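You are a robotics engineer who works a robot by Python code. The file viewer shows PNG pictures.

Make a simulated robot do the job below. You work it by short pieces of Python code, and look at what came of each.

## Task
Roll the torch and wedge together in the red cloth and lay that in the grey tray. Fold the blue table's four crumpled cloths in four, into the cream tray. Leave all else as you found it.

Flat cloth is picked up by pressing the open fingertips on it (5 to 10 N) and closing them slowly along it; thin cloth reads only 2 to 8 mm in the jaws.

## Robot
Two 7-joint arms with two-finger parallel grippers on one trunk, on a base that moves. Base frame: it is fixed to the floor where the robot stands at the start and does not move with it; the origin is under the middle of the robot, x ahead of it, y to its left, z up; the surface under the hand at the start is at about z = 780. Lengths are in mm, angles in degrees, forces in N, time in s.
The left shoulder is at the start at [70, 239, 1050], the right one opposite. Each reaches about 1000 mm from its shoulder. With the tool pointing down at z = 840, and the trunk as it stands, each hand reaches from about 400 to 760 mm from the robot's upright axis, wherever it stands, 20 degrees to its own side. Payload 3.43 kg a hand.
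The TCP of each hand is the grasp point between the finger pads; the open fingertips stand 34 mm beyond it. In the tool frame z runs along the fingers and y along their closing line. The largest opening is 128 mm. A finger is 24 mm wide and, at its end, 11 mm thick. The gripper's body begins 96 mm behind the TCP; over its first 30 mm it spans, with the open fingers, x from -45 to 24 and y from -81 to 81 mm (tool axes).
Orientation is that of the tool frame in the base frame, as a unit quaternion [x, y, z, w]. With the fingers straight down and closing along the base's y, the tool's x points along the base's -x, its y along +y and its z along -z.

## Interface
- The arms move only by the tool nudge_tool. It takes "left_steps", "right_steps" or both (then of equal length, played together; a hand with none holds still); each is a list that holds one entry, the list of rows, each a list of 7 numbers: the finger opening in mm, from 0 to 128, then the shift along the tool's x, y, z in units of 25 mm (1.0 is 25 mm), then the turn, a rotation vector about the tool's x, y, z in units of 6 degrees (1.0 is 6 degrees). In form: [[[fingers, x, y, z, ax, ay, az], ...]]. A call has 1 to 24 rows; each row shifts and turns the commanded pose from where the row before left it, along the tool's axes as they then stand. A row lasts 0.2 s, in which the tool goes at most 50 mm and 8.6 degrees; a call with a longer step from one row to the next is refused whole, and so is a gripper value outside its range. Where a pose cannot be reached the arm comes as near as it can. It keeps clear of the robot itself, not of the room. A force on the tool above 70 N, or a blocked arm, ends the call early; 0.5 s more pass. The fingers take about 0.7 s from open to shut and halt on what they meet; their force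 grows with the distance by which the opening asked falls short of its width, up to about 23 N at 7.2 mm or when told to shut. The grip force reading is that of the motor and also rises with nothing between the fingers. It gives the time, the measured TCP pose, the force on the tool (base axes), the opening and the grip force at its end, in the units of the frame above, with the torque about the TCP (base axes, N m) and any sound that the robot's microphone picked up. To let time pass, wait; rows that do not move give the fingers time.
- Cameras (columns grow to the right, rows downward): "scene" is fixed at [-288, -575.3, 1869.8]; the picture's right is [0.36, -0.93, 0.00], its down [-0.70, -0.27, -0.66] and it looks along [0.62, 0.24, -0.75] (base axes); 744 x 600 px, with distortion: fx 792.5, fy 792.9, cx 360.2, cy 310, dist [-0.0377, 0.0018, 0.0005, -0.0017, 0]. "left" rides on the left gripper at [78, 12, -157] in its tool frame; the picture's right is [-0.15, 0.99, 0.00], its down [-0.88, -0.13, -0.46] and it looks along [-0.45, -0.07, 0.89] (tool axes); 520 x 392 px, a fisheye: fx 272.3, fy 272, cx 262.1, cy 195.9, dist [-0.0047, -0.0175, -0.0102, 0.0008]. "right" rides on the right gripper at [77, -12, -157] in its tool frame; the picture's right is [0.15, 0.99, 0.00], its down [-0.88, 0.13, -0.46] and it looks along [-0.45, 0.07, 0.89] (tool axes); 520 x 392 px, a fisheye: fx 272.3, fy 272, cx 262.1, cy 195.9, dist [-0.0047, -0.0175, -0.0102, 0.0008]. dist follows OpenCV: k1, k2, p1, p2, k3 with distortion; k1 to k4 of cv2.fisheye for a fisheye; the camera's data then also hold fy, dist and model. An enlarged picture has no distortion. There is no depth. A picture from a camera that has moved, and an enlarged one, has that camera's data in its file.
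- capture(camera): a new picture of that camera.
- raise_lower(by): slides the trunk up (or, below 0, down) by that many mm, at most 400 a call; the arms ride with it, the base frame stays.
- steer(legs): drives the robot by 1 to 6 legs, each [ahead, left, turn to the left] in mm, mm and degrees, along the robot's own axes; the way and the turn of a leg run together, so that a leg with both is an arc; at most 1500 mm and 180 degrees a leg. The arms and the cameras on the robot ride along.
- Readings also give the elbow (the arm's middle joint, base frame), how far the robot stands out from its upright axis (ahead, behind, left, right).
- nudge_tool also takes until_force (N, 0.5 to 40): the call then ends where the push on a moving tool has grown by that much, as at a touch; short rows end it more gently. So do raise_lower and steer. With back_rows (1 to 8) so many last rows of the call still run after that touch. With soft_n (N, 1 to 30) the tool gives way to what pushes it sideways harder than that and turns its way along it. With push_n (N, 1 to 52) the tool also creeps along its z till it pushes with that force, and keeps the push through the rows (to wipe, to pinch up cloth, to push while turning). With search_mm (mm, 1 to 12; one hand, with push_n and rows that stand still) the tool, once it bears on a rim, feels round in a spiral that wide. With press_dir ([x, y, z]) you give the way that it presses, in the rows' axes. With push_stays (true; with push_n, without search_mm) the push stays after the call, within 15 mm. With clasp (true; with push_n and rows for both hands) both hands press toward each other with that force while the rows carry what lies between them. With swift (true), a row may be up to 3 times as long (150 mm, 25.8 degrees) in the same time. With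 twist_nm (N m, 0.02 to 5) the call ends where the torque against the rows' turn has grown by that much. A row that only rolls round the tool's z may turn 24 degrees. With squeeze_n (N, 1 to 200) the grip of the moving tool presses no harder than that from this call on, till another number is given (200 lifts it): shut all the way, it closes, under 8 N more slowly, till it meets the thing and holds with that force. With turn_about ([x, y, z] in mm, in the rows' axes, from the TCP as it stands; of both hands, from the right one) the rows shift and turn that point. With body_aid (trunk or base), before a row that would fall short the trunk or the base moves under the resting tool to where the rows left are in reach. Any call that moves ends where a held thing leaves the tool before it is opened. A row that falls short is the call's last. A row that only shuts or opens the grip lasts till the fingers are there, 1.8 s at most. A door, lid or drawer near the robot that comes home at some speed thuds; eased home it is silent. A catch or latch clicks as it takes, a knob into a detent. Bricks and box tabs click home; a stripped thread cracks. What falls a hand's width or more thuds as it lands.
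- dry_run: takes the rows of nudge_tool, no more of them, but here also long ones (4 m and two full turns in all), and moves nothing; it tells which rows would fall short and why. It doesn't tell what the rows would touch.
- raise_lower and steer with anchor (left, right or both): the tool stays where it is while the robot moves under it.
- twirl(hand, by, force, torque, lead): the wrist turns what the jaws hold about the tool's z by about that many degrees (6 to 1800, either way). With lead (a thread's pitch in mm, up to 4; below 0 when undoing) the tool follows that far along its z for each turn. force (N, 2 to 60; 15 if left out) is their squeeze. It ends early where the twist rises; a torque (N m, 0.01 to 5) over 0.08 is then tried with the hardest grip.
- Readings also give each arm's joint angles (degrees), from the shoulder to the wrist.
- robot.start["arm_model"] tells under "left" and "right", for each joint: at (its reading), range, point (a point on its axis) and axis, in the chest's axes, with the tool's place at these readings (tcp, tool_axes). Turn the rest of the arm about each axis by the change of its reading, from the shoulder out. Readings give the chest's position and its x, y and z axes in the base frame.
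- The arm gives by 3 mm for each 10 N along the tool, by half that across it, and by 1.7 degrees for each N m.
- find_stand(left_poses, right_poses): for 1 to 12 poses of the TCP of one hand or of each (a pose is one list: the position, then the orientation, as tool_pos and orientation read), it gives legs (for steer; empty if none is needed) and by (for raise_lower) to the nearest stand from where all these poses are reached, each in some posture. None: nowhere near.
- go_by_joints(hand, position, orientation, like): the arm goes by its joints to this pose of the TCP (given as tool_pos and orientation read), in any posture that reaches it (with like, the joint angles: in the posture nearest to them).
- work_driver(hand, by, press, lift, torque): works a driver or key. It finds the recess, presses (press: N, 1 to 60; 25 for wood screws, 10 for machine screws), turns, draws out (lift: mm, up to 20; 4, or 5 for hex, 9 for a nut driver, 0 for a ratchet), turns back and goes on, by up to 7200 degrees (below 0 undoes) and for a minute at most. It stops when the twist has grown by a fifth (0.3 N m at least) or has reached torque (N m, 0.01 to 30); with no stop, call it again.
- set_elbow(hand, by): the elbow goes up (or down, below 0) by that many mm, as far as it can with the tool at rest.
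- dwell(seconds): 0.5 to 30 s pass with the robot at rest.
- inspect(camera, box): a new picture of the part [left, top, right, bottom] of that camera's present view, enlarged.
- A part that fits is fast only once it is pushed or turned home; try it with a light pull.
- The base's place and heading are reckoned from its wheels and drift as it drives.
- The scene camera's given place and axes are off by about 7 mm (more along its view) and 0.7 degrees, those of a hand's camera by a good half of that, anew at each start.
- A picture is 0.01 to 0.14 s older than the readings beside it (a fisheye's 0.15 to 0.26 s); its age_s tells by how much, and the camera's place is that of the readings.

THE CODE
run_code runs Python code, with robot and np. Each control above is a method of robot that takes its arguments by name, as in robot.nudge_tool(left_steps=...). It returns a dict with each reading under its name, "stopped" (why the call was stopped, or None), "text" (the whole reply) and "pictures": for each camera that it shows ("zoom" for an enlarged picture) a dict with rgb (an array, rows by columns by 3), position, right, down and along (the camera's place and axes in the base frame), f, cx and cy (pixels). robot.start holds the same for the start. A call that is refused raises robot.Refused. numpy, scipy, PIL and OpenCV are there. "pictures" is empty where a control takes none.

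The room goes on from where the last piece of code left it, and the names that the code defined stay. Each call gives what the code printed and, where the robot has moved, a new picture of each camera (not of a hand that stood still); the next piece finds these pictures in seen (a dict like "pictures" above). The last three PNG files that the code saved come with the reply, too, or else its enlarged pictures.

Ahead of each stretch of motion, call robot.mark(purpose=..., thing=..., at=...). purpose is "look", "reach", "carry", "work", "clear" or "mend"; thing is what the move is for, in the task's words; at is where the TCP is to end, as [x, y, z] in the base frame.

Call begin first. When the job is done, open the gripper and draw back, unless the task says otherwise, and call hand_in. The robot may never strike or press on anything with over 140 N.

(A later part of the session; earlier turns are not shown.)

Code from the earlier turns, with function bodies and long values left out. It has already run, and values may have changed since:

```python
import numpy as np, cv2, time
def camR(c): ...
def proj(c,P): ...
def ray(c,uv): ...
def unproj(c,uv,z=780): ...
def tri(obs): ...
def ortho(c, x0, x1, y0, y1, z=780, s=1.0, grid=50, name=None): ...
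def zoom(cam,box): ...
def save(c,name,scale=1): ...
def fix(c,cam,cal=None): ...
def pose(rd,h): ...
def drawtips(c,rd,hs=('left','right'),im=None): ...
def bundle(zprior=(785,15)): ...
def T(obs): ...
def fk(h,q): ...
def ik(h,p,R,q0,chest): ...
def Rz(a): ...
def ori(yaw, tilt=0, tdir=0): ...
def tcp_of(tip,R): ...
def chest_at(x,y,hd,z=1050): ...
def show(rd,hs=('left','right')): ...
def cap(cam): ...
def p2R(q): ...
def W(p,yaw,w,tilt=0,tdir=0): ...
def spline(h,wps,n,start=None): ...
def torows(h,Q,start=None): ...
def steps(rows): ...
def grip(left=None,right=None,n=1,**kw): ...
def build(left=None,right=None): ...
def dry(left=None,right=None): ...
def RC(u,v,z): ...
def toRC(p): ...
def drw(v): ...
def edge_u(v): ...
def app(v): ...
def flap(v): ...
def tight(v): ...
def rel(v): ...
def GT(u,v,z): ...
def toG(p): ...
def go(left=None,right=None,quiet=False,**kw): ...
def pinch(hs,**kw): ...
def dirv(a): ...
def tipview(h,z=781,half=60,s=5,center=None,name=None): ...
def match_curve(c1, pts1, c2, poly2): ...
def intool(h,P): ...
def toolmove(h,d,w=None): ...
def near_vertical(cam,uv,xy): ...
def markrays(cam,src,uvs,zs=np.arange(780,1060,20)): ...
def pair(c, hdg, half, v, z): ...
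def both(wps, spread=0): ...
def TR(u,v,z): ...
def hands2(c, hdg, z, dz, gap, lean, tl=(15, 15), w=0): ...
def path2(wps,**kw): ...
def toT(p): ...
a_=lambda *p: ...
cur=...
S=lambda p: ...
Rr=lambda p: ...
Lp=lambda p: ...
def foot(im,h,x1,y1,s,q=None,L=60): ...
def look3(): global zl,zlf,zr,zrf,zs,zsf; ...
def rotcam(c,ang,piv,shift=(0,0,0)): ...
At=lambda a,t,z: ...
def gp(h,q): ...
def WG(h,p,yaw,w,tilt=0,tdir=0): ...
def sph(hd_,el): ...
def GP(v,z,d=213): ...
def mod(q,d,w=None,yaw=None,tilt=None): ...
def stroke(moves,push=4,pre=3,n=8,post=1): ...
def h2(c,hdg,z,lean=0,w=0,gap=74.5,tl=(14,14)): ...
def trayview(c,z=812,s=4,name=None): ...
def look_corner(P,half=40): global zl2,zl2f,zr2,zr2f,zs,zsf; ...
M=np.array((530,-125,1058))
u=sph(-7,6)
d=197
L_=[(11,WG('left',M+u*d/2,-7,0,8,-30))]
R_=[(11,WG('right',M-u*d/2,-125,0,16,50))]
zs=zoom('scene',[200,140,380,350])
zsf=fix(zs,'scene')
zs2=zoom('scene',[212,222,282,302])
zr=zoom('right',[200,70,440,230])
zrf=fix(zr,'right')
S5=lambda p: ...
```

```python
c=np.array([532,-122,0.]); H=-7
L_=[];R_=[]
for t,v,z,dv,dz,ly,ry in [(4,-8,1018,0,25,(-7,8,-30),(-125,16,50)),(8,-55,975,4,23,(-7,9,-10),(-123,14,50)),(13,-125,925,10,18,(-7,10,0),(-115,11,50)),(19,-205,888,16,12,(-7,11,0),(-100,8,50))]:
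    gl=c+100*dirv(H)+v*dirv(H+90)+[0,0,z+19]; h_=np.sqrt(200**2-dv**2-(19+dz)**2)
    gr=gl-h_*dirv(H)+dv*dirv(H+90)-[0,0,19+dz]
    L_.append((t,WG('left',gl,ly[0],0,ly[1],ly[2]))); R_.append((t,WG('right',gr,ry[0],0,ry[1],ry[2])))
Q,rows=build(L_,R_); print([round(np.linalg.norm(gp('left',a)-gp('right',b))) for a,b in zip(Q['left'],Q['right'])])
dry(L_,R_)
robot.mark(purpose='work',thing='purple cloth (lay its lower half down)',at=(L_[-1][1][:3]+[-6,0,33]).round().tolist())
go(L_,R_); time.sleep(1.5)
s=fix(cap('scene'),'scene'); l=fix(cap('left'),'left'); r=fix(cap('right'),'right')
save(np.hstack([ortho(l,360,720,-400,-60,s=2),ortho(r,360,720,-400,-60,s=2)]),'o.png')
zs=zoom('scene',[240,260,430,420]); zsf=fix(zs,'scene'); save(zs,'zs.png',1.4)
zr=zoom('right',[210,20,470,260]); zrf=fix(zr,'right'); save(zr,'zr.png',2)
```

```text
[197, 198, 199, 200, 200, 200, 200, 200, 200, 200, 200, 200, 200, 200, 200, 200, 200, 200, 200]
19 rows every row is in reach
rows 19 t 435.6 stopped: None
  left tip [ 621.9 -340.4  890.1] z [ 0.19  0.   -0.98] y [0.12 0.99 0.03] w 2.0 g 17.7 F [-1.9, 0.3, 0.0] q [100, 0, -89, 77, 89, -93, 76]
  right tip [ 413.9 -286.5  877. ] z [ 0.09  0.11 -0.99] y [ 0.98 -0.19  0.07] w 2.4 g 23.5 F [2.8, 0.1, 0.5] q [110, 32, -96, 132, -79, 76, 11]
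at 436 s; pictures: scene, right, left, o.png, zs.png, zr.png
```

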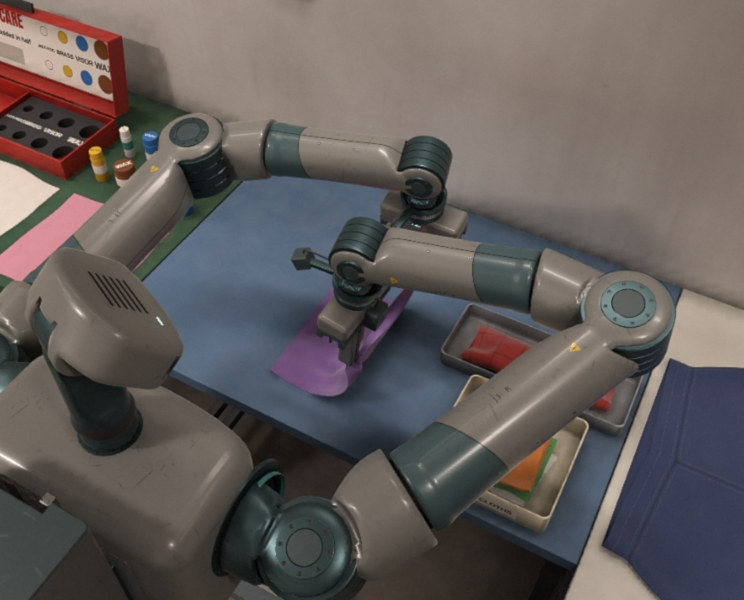

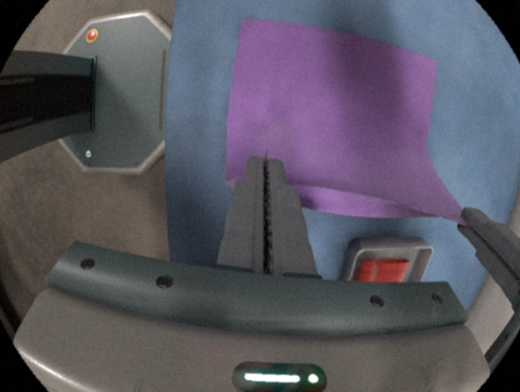

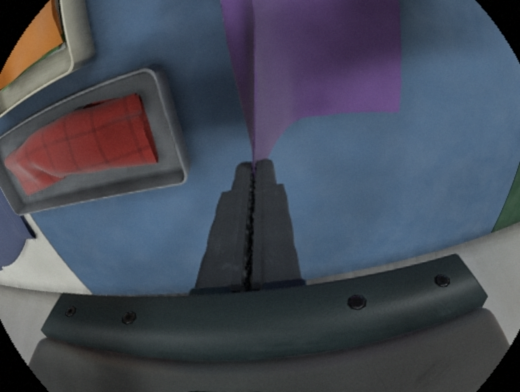

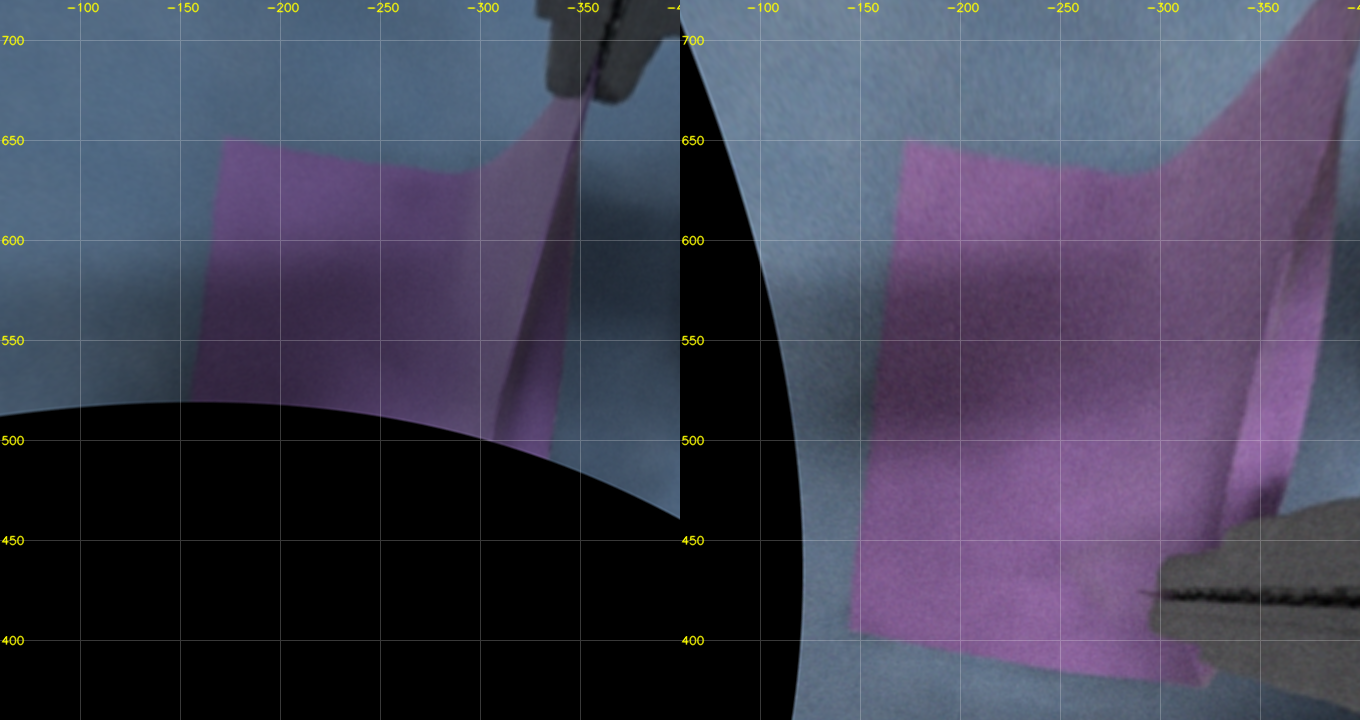

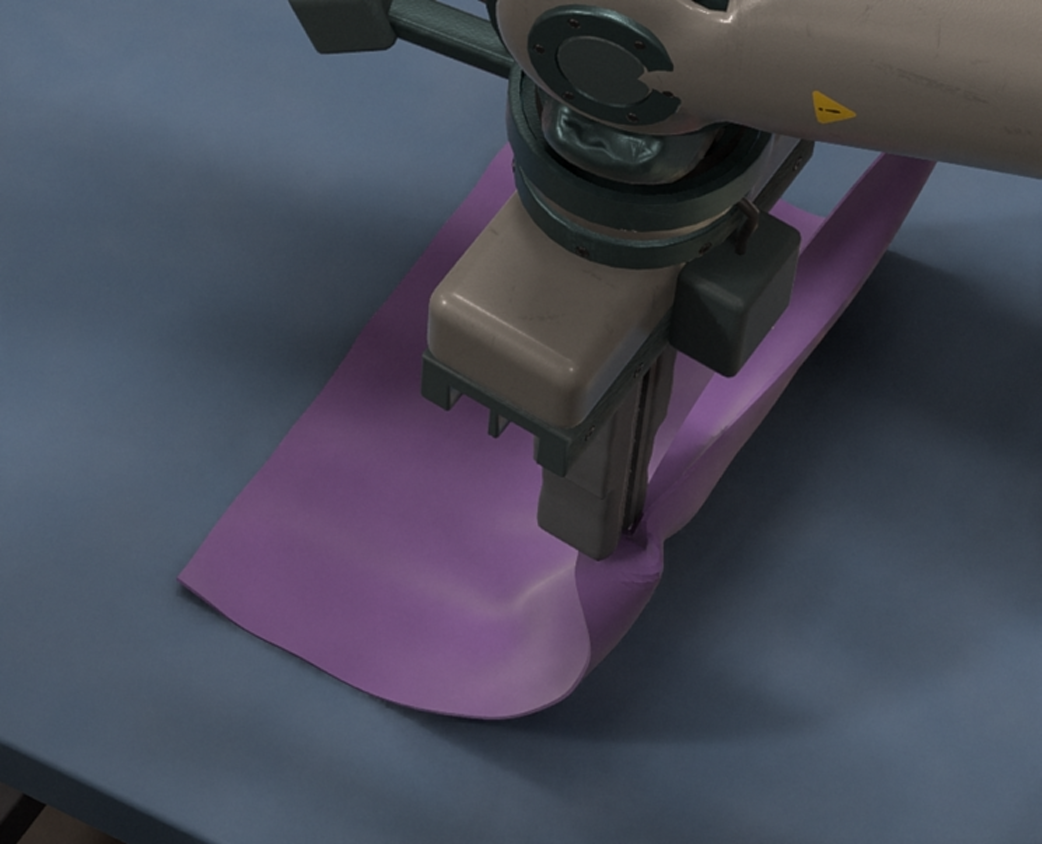

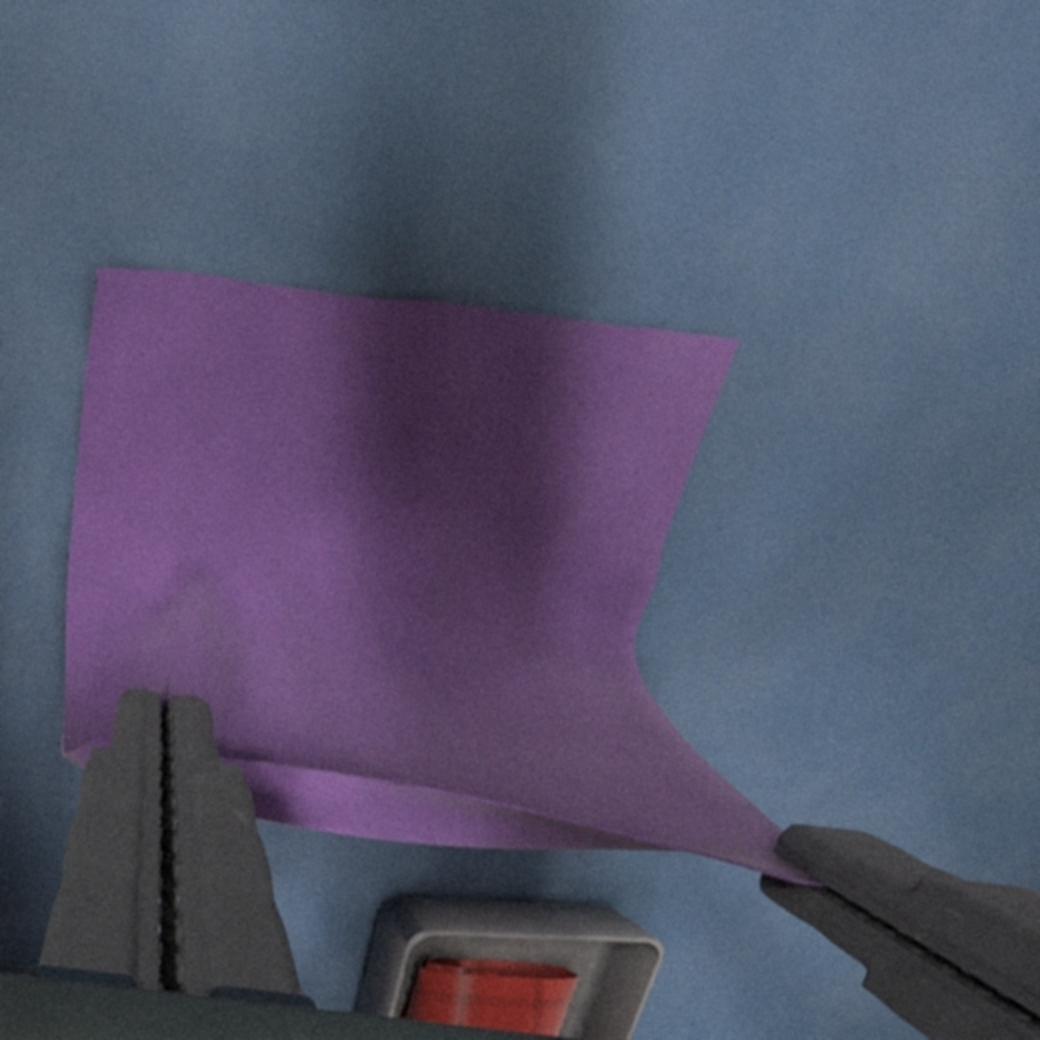

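```python
A=np.r_[unproj(zrf,Rr((97,269)),781)[:2],0]; B=np.r_[unproj(zrf,Rr((738,340)),781)[:2],0]; print(A,B, unproj(zsf,S((178,579)),781))
B=np.array([651.,-171.3,0]); H=np.degrees(np.arctan2(*(B-A)[[1,0]])); e=dirv(H); n=dirv(H+90); print(H,np.linalg.norm(B-A))
L_=[];R_=[]
for t,v,z,lt,ry,rt,dzr in [(5,-105,884,(12,-20),-85,(7,45),10),(10,-55,847,(18,-60),-68,(6,45),7),(14,-17,811,(26,-85),-57,(5,45),4),(18,0,791,(30,-96),-52,(4,45),3)]:
    k=lt[0]/30 if t>5 else 0.3
    qL=W(B-5*e+(v-23*k)*n+[0,0,z],H,0,*lt); gl=gp('left',qL)
    gr=A+(v-28*max(k,0.6))*n+[0,0,z-dzr]
    dz=gl[2]-gr[2]; dn=(gl-gr)@n; gr=gr+((gl-gr)@e-np.sqrt(198**2-dz**2-dn**2))*e
    L_.append((t,qL)); R_.append((t,WG('right',gr,ry,0,*rt)))
print(L_[-1][1].round(1),R_[-1][1].round(1),(gr-A)@e)
Q,rows=build(L_,R_); print([round(np.linalg.norm(gp('left',a)-gp('right',b))) for a,b in zip(Q['left'],Q['right'])])
dry(L_,R_)
robot.mark(purpose='work',thing='purple cloth (first fold)',at=[646,-177,820])
go(L_,R_); time.sleep(1)
s=fix(cap('scene'),'scene'); l=fix(cap('left'),'left'); r=fix(cap('right'),'right')
save(np.hstack([ortho(l,370,700,-330,-110,z=783,s=2.5),ortho(r,370,700,-330,-110,z=783,s=2.5)]),'o.png')
zs=zoom('scene',[250,260,420,410]); zsf=fix(zs,'scene'); save(zs,'zs.png',1.4)
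ortho(zsf,370,700,-330,-110,z=783,s=3,name='o2.png')
```

```text
[ 405.61734133 -145.81401006    0.        ] [ 650.10969108 -173.61919282    0.        ] [ 410.21914287 -143.20658522  781.        ]
-5.9296067693989585 246.70262434406473
[ 643.7 -193.7  791.    -5.9   -3.1  -29.8    0. ] [ 428.4 -167.6  788.1  -52.     2.8    2.8    0. ] 33.20748134240046
[200, 199, 198, 198, 198, 198, 198, 198, 198, 198, 198, 198, 198, 198, 198, 198, 198, 198]
18 rows every row is in reach
rows 18 t 440.2 stopped: None
  left tip [ 645.2 -192.6  791. ] z [-0.05 -0.5  -0.87] y [ 0.1   0.86 -0.5 ] w 2.0 g 17.7 F [0.9, -1.4, -2.1] q [81, 33, -80, 92, 98, -70, 56]
  right tip [ 427.  -166.4  788.6] z [ 0.04  0.05 -1.  ] y [0.79 0.61 0.07] w 2.4 g 22.8 F [-0.2, 0.2, 0.6] q [101, 12, -100, 120, -88, 75, -27]
at 440 s; pictures: scene, right, left, o.png, zs.png, o2.png
```

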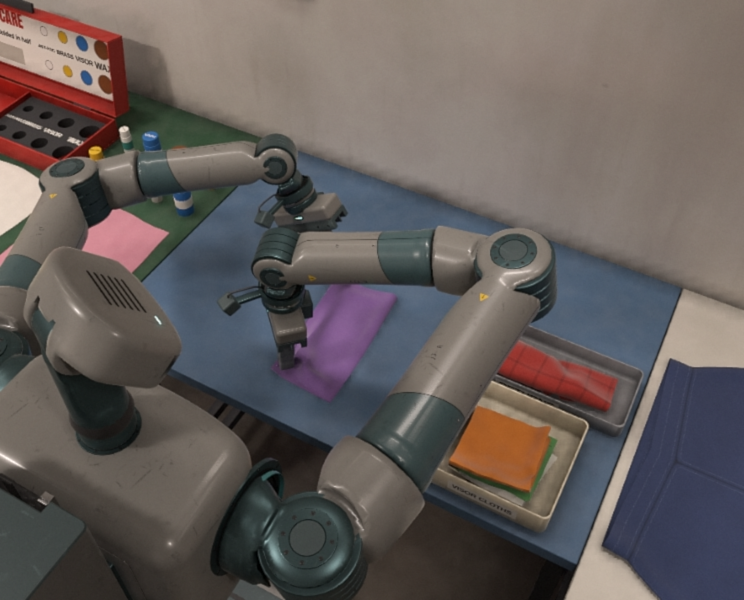

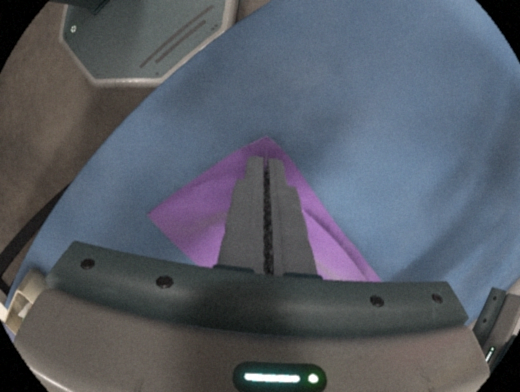

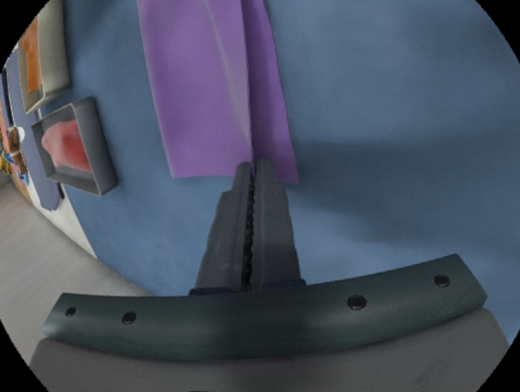

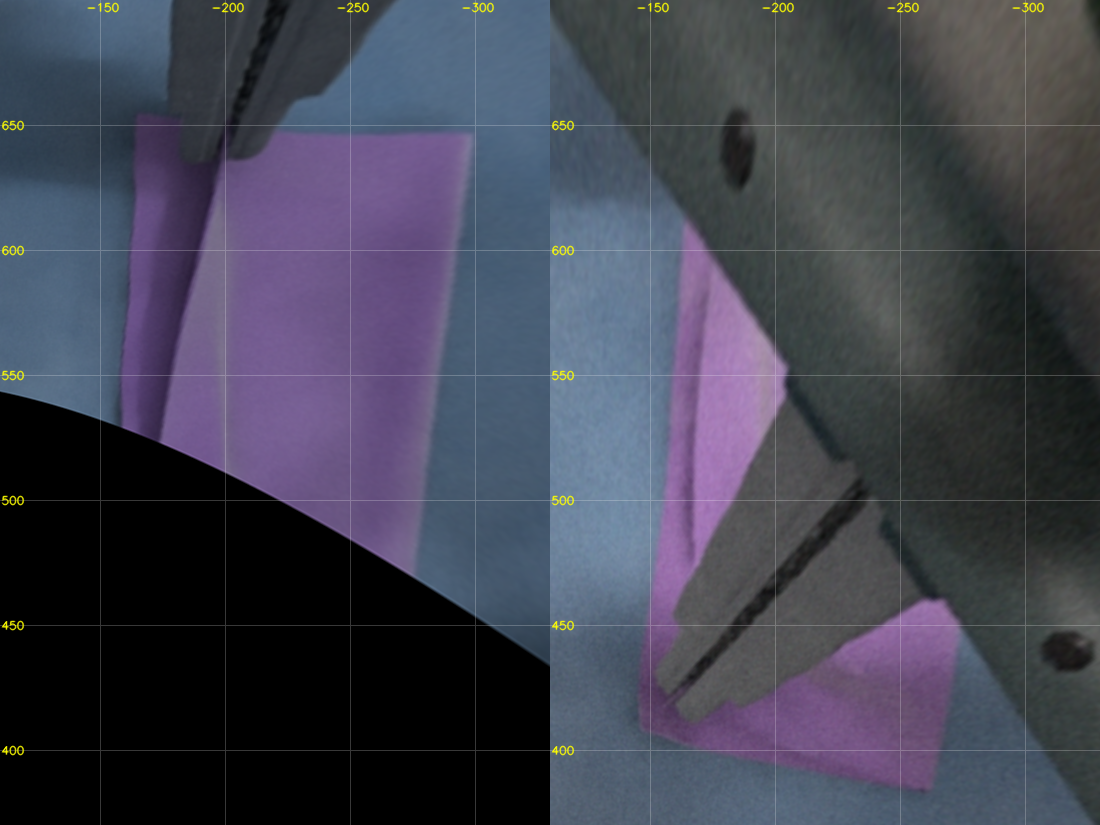

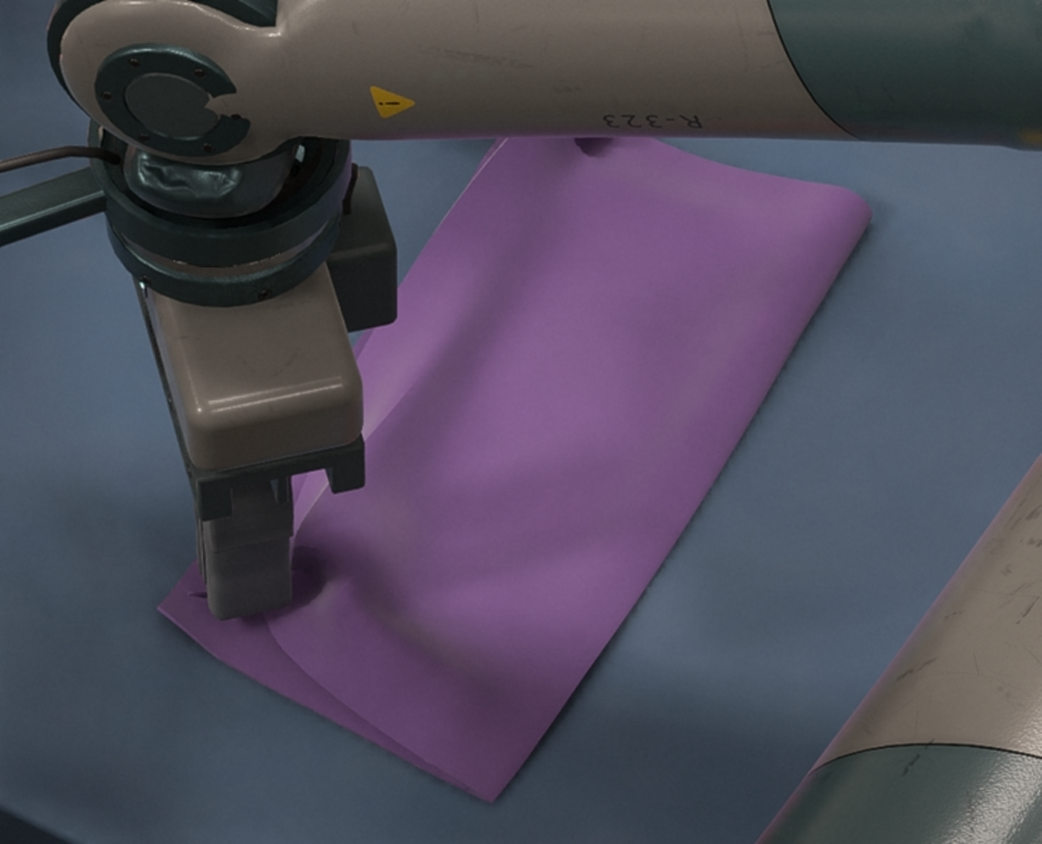

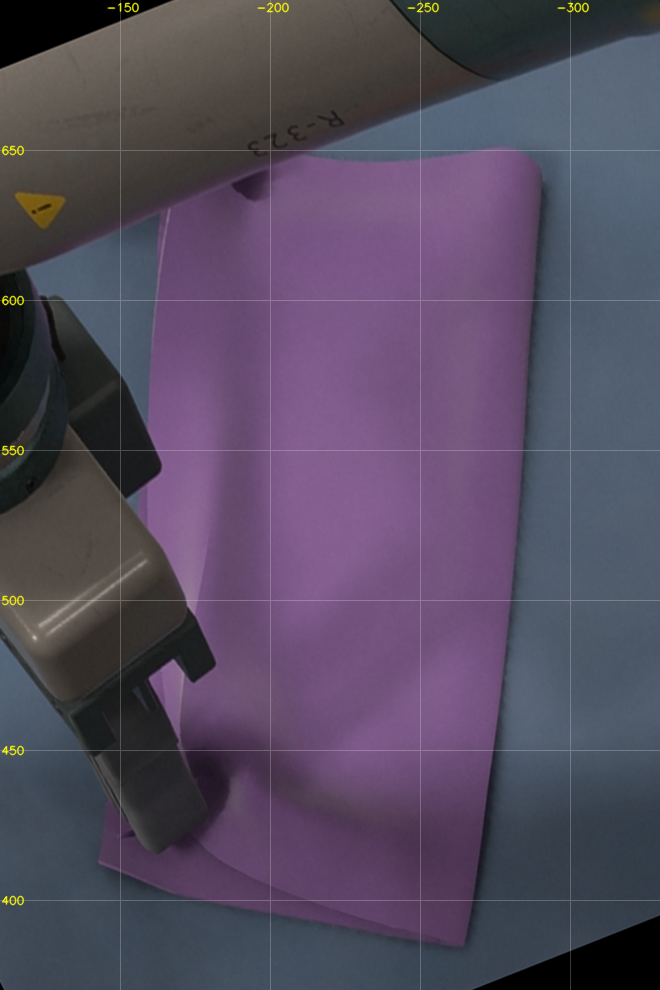

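```python
a=cur('left').copy(); b=cur('right').copy()
KW=dict(dz=0,gap=76,tl=(14,14))
lq,rq=h2((522,-219),-5,830,w=56,gap=78)
L_=[(2,mod(a,[0.5,5,0],0)),(5,mod(a,[0.5,7,2],18)),(8,mod(a,[1,17,6],22)),(12,mod(a,[0,26,34],30,-16,(24,-94))),(18,mod(lq,[85,8,28],50,-62,(16,-90))),(24,lq)]
R_=[(2,mod(b,[0,0,0],0)),(6,mod(b,[0,0,1],26)),(8,mod(b,[0,0,6],32)),(12,mod(b,[-2,-10,38],42,-60)),(18,mod(rq,[-80,18,22],54,-88,(12,80))),(24,rq)]
robot.mark(purpose='clear',thing='purple cloth',at=[525,-172,863])
dry(L_,R_); go(L_,R_); time.sleep(1.5)
s=fix(cap('scene'),'scene'); l=fix(cap('left'),'left'); r=fix(cap('right'),'right')
save(np.hstack([ortho(l,360,680,-320,-120,z=783,s=3),ortho(r,360,680,-320,-120,z=783,s=3)]),'o.png')
zs=zoom('scene',[255,265,420,410]); zsf=fix(zs,'scene'); save(zs,'zs.png',1.4)
```

```text
27 rows every row is in reach
rows 27 t 447.4 stopped: None
  left tip [ 525.8 -179.7  829.3] z [-0.01 -0.24 -0.97] y [ 1.   -0.08  0.01] w 54.8 g 0.0 F [0.3, -1.4, -1.3] q [88, 32, -81, 114, 93, -84, -6]
  right tip [ 519.  -256.9  829.6] z [ 0.03  0.24 -0.97] y [ 1.   -0.08  0.01] w 54.4 g 0.0 F [-0.6, 0.3, 0.3] q [101, 30, -98, 111, -80, 71, -12]
at 447 s; pictures: scene, right, left, o.png, zs.png
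```

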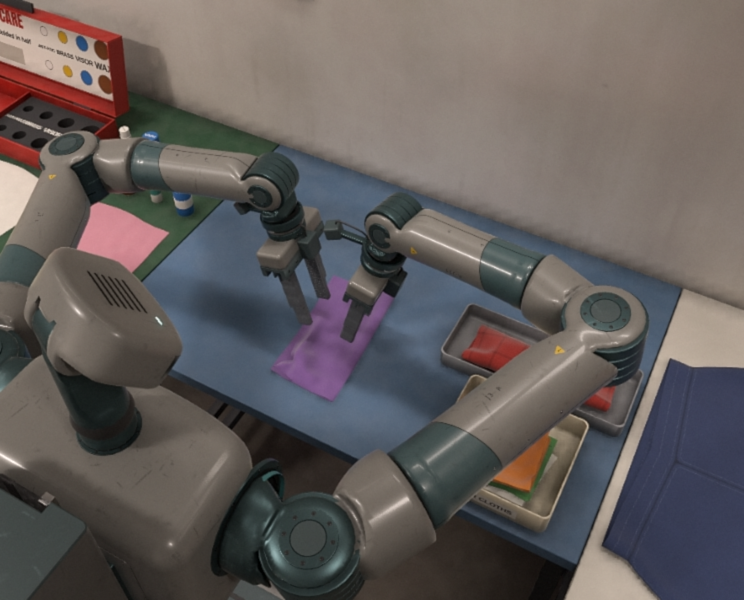

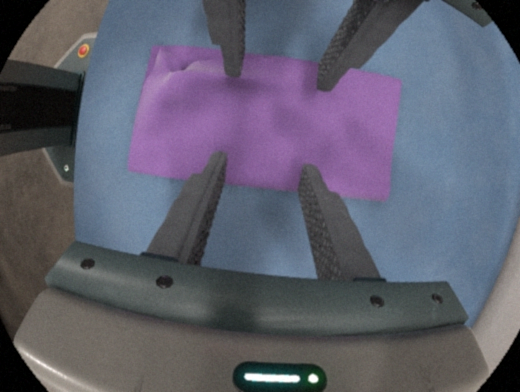

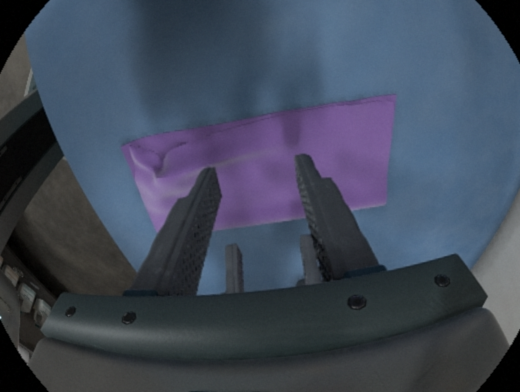

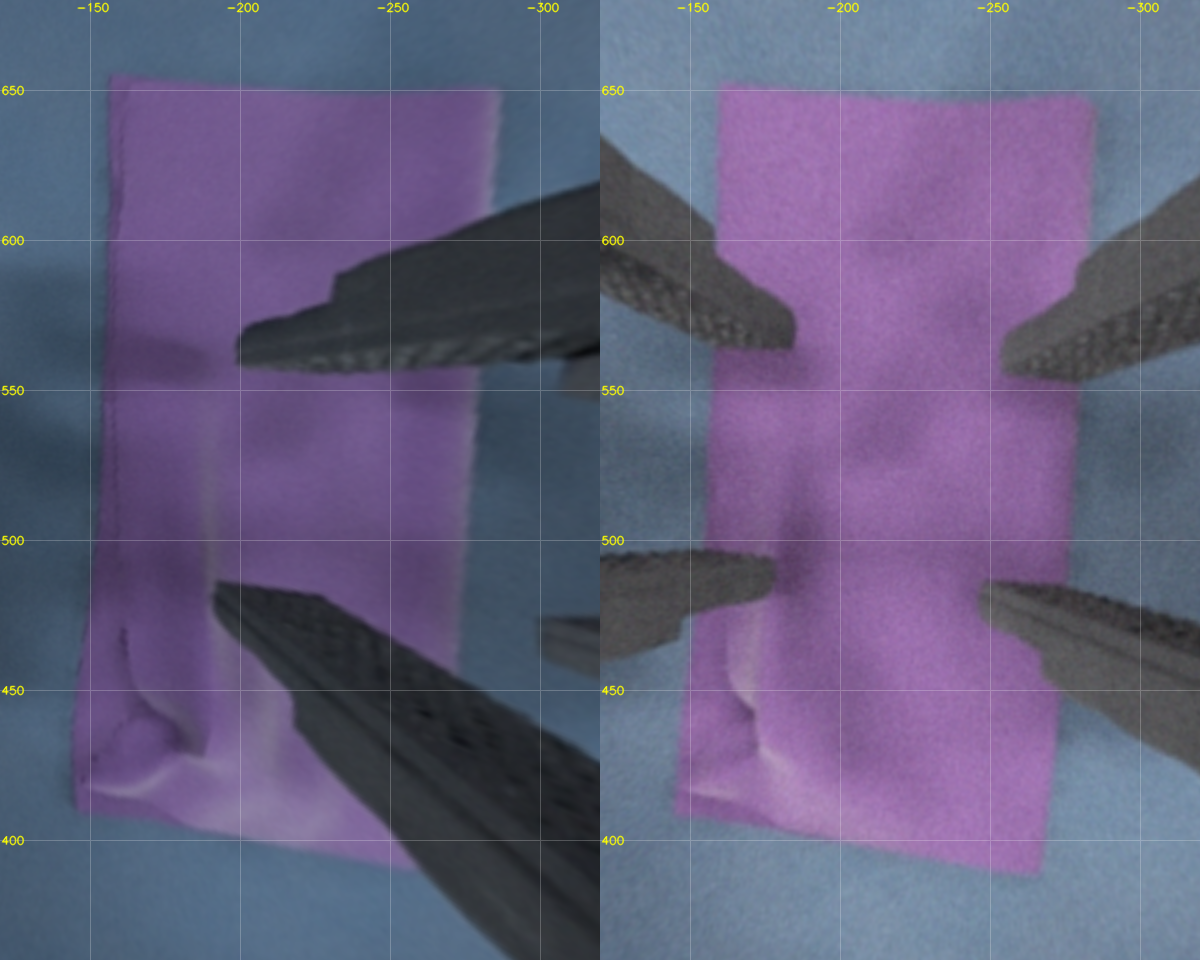

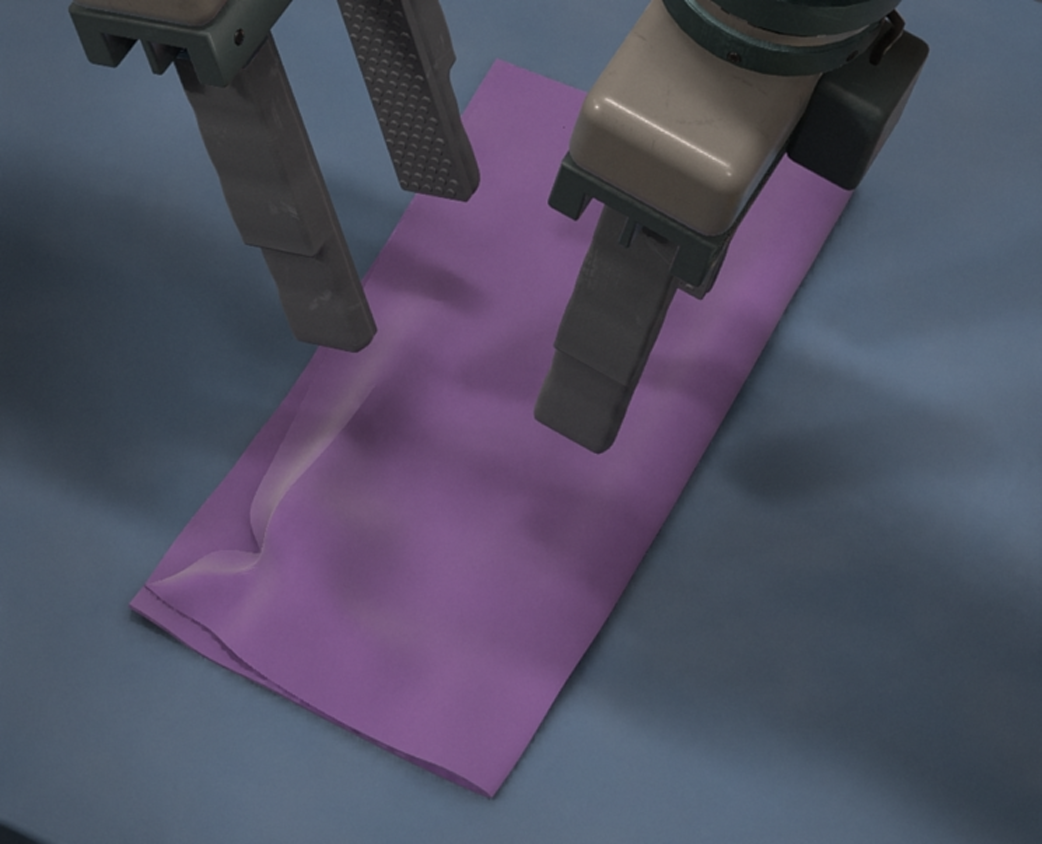

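```python
zr=zoom('right',[135,30,225,120]); zrf=fix(zr,'right'); save(zr,'zr.png',1.8)
zs=zoom('scene',[268,325,328,390]); zsf=fix(zs,'scene'); save(zs,'zs.png',1.4)
zl=zoom('left',[115,115,205,205]); zlf=fix(zl,'left'); save(zl,'zl.png',1.8)
```

```text
at 447 s; pictures: zr.png, zs.png, zl.png
```

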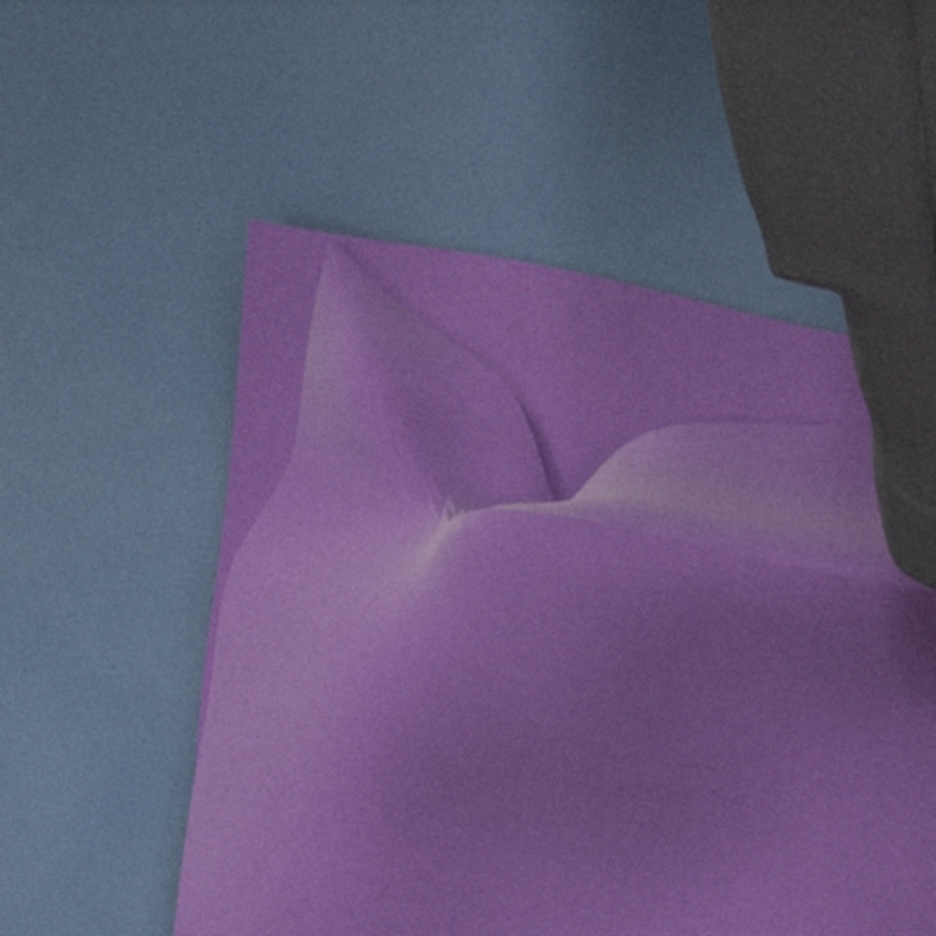

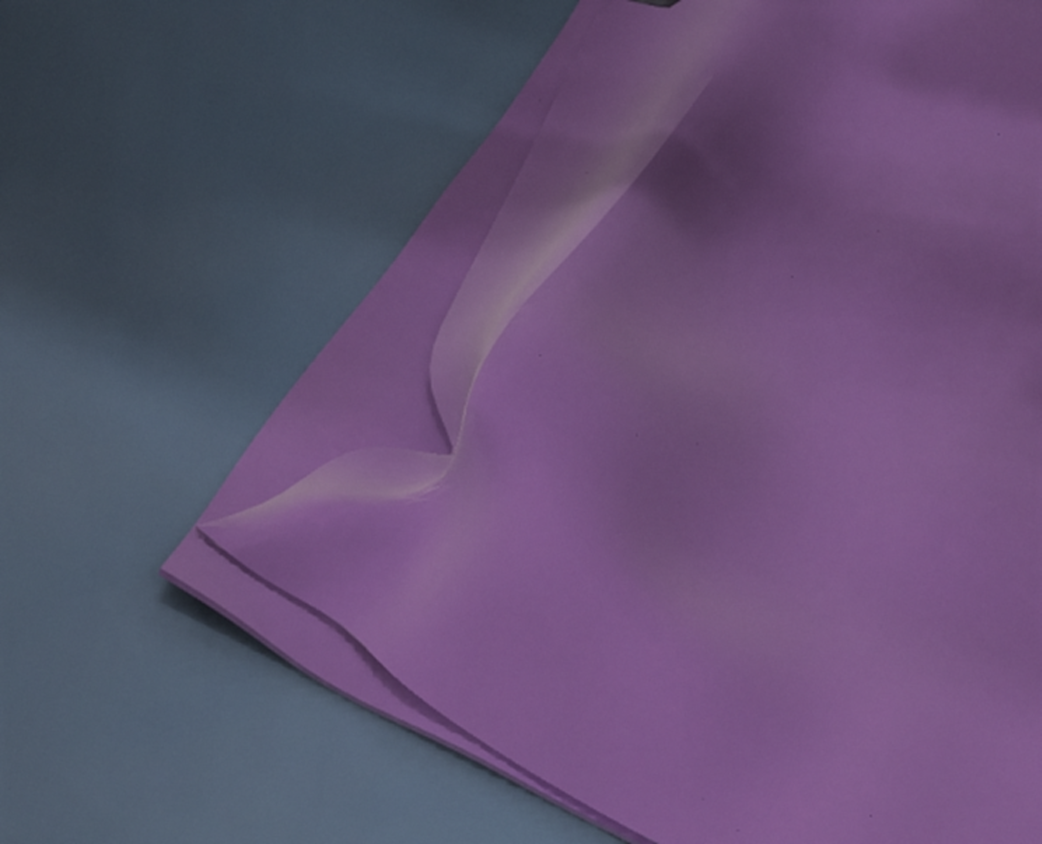

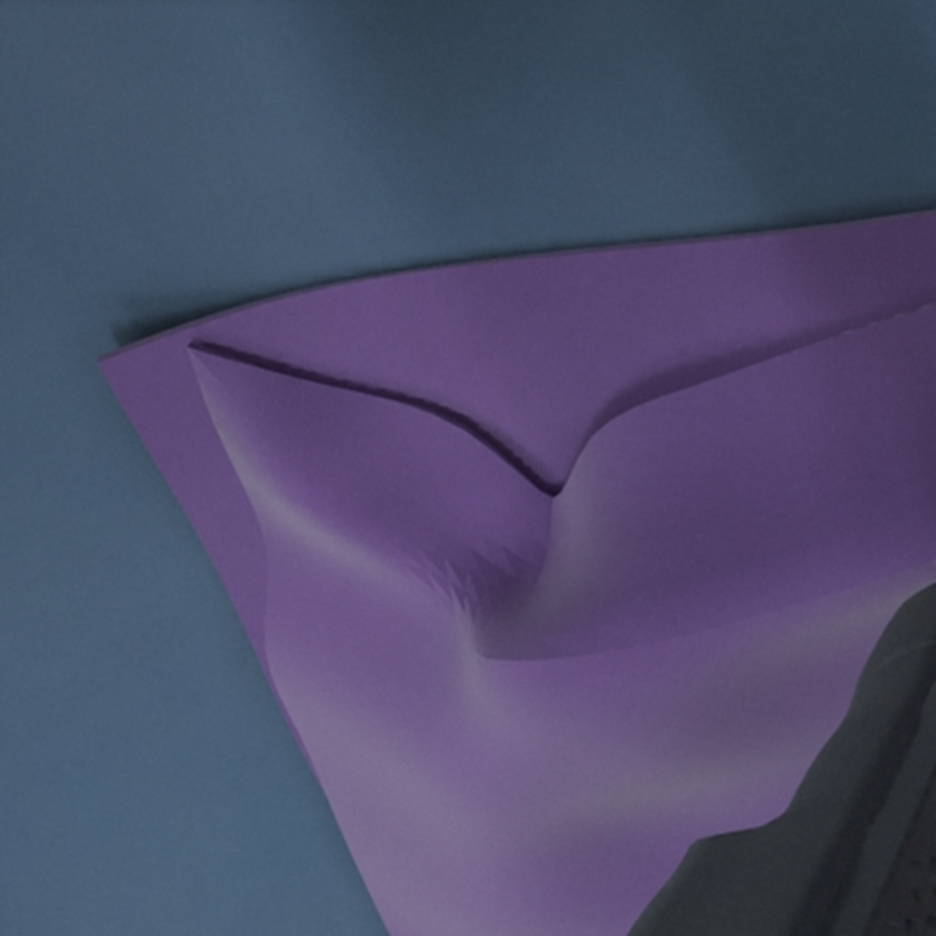

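```python
robot.mark(purpose='mend',thing='purple cloth (smooth the dented hem)',at=[397,-163,817])
L_=[(6,W((585,-178,815),-88,54,11,-92)),(12,W((595,-179,787),-85,54,10,-95))]
R_=[(5,W((450,-215,832),-92,24,10,70)),(9,W((427,-163,812),-92,5,7,45)),(12,W((421,-159,787),-92,4,6,45))]
dry(L_,R_); go(L_,R_)
stroke({'left':[0,0,0],'right':21*dirv(178)},push=4.5)
zs=zoom('scene',[255,315,355,410]); save(zs,'zs.png',1.2)
zl=zoom('left',[20,80,220,260]); save(zl,'zl.png',1.6)
zr=zoom('right',[215,110,375,240]); save(zr,'zr.png',1.6)
```

```text
12 rows every row is in reach
rows 12 t 450.4 stopped: None
  left tip [ 595.3 -179.   787. ] z [-0.02 -0.17 -0.98] y [ 1.    0.08 -0.03] w 54.8 g 0.0 F [0.2, -0.1, -0.2] q [87, 28, -85, 99, 90, -84, -7]
  right tip [ 421.  -158.9  787.3] z [ 0.07  0.08 -0.99] y [ 1.   -0.04  0.07] w 3.6 g 0.0 F [-0.3, 0.0, 0.9] q [102, 11, -102, 122, -90, 73, 16]
t 453.1 stopped: None
  left tip [ 595.  -179.9  785.3] z [-0.01 -0.18 -0.98] y [ 1.    0.08 -0.03] w 54.4 g 0.0 F [-0.7, -1.0, 3.9] q [86, 28, -85, 99, 90, -84, -6]
  right tip [ 401.4 -157.2  783.6] z [ 0.08  0.07 -0.99] y [ 1.   -0.04  0.07] w 3.2 g 0.0 F [2.1, 0.0, 5.3] q [102, 10, -102, 125, -92, 73, 20]
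at 453 s; pictures: scene, right, left, zs.png, zl.png, zr.png
```

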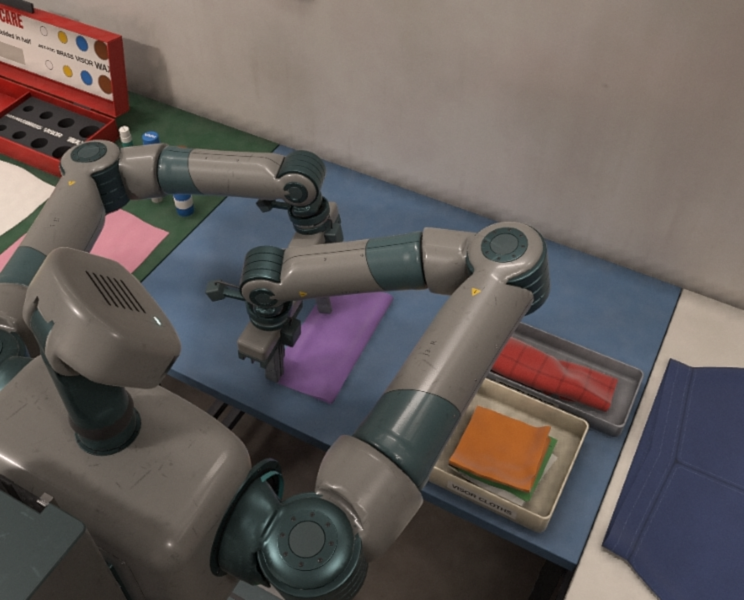

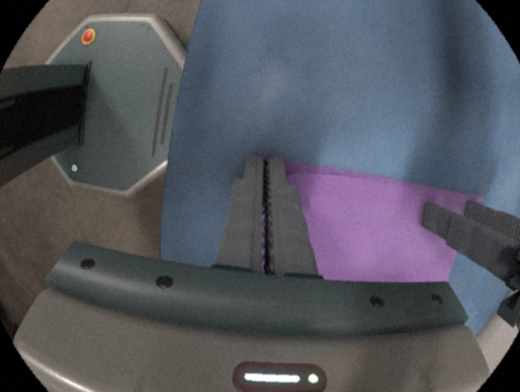

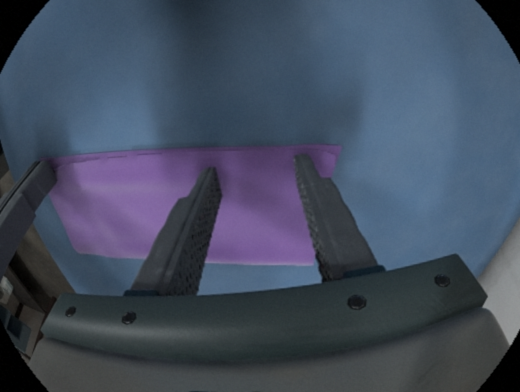

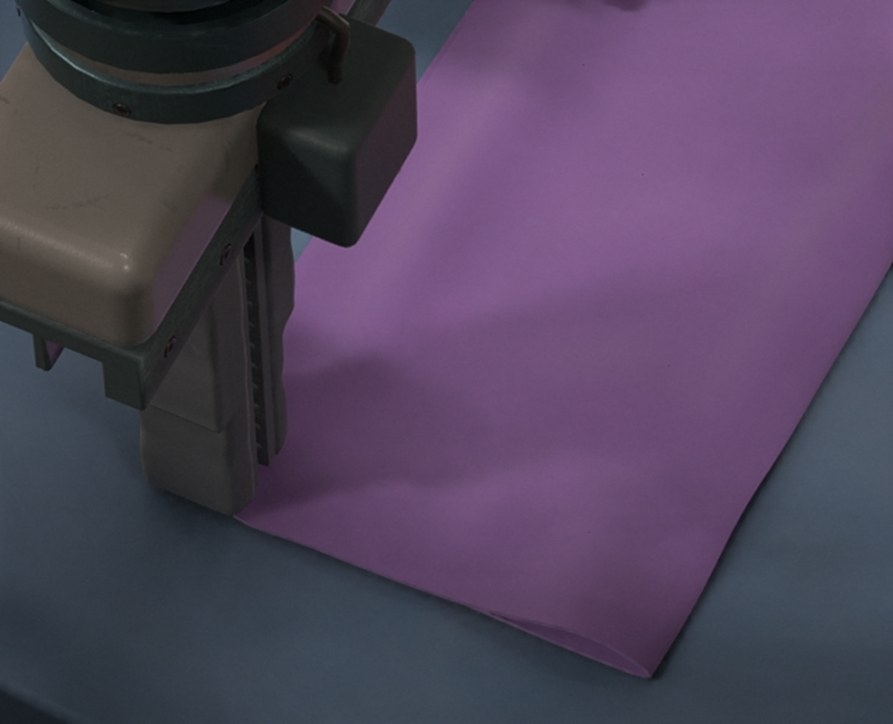

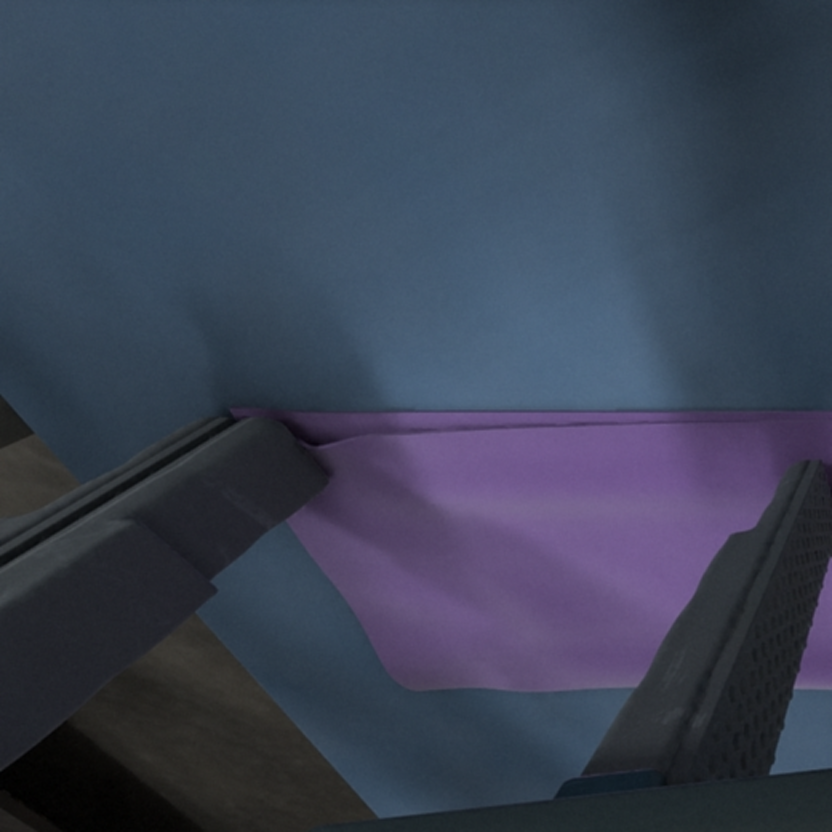

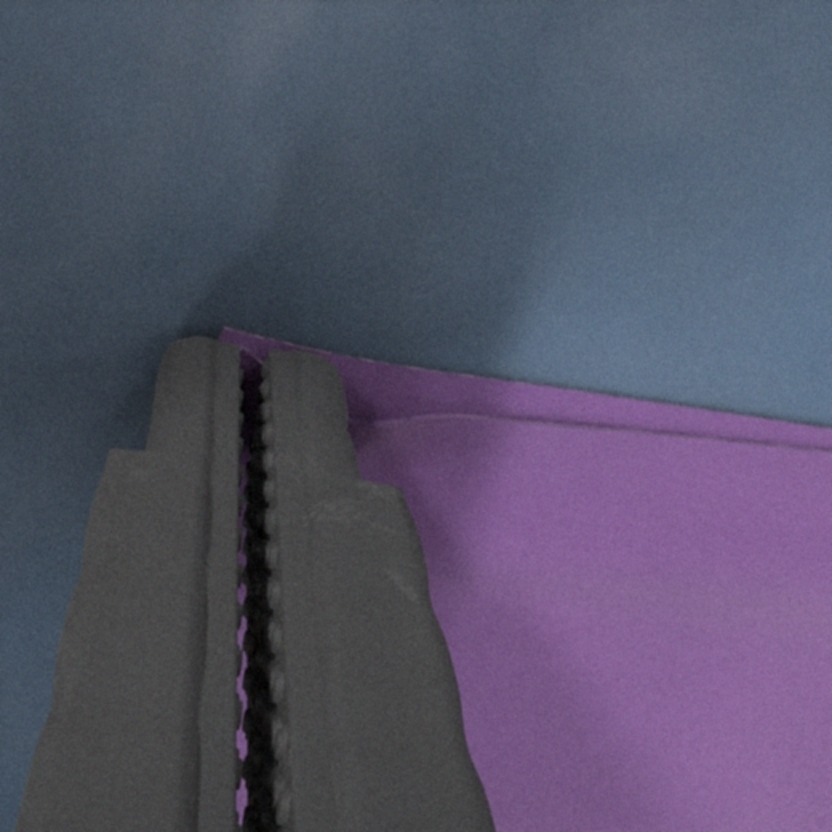

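```python
robot.mark(purpose='reach',thing='middle of the purple strip',at=[525,-172,825])
lq,rq=h2((522,-217),-4,792,w=56,gap=76)
qL=cur('left'); qR=cur('right')
L_=[(3,mod(qL,[0,0,18])),(8,mod(lq,[45,4,22])),(12,mod(lq,[6,0,14])),(15,lq)]
R_=[(3,mod(qR,[-1,-2,24],8)),(8,mod(rq,[-82,12,32],36)),(12,mod(rq,[-14,0,16],56)),(15,rq)]
dry(L_,R_); go(L_,R_); time.sleep(1)
s=fix(cap('scene'),'scene'); l=fix(cap('left'),'left'); r=fix(cap('right'),'right')
save(np.hstack([ortho(l,360,680,-320,-120,z=783,s=3),ortho(r,360,680,-320,-120,z=783,s=3)]),'o.png')
zs=zoom('scene',[255,265,420,410]); zsf=fix(zs,'scene'); save(zs,'zs.png',1.4)
zr=zoom('right',[90,10,440,240]); zrf=fix(zr,'right'); ortho(zrf,370,670,-310,-125,z=783,s=4,grid=10,name='o2.png')
```

```text
15 rows every row is in reach
rows 15 t 456.6 stopped: None
  left tip [ 525.  -179.3  792. ] z [-0.02 -0.24 -0.97] y [ 1.   -0.07 -0.  ] w 54.4 g 0.0 F [0.7, -0.4, -0.5] q [85, 32, -83, 114, 89, -82, -5]
  right tip [ 518.4 -255.4  791.4] z [ 0.01  0.24 -0.97] y [ 1.   -0.07 -0.01] w 54.4 g 0.1 F [-0.8, 0.0, 0.8] q [97, 29, -98, 111, -83, 70, -13]
at 457 s; pictures: scene, right, left, o.png, zs.png, o2.png
```

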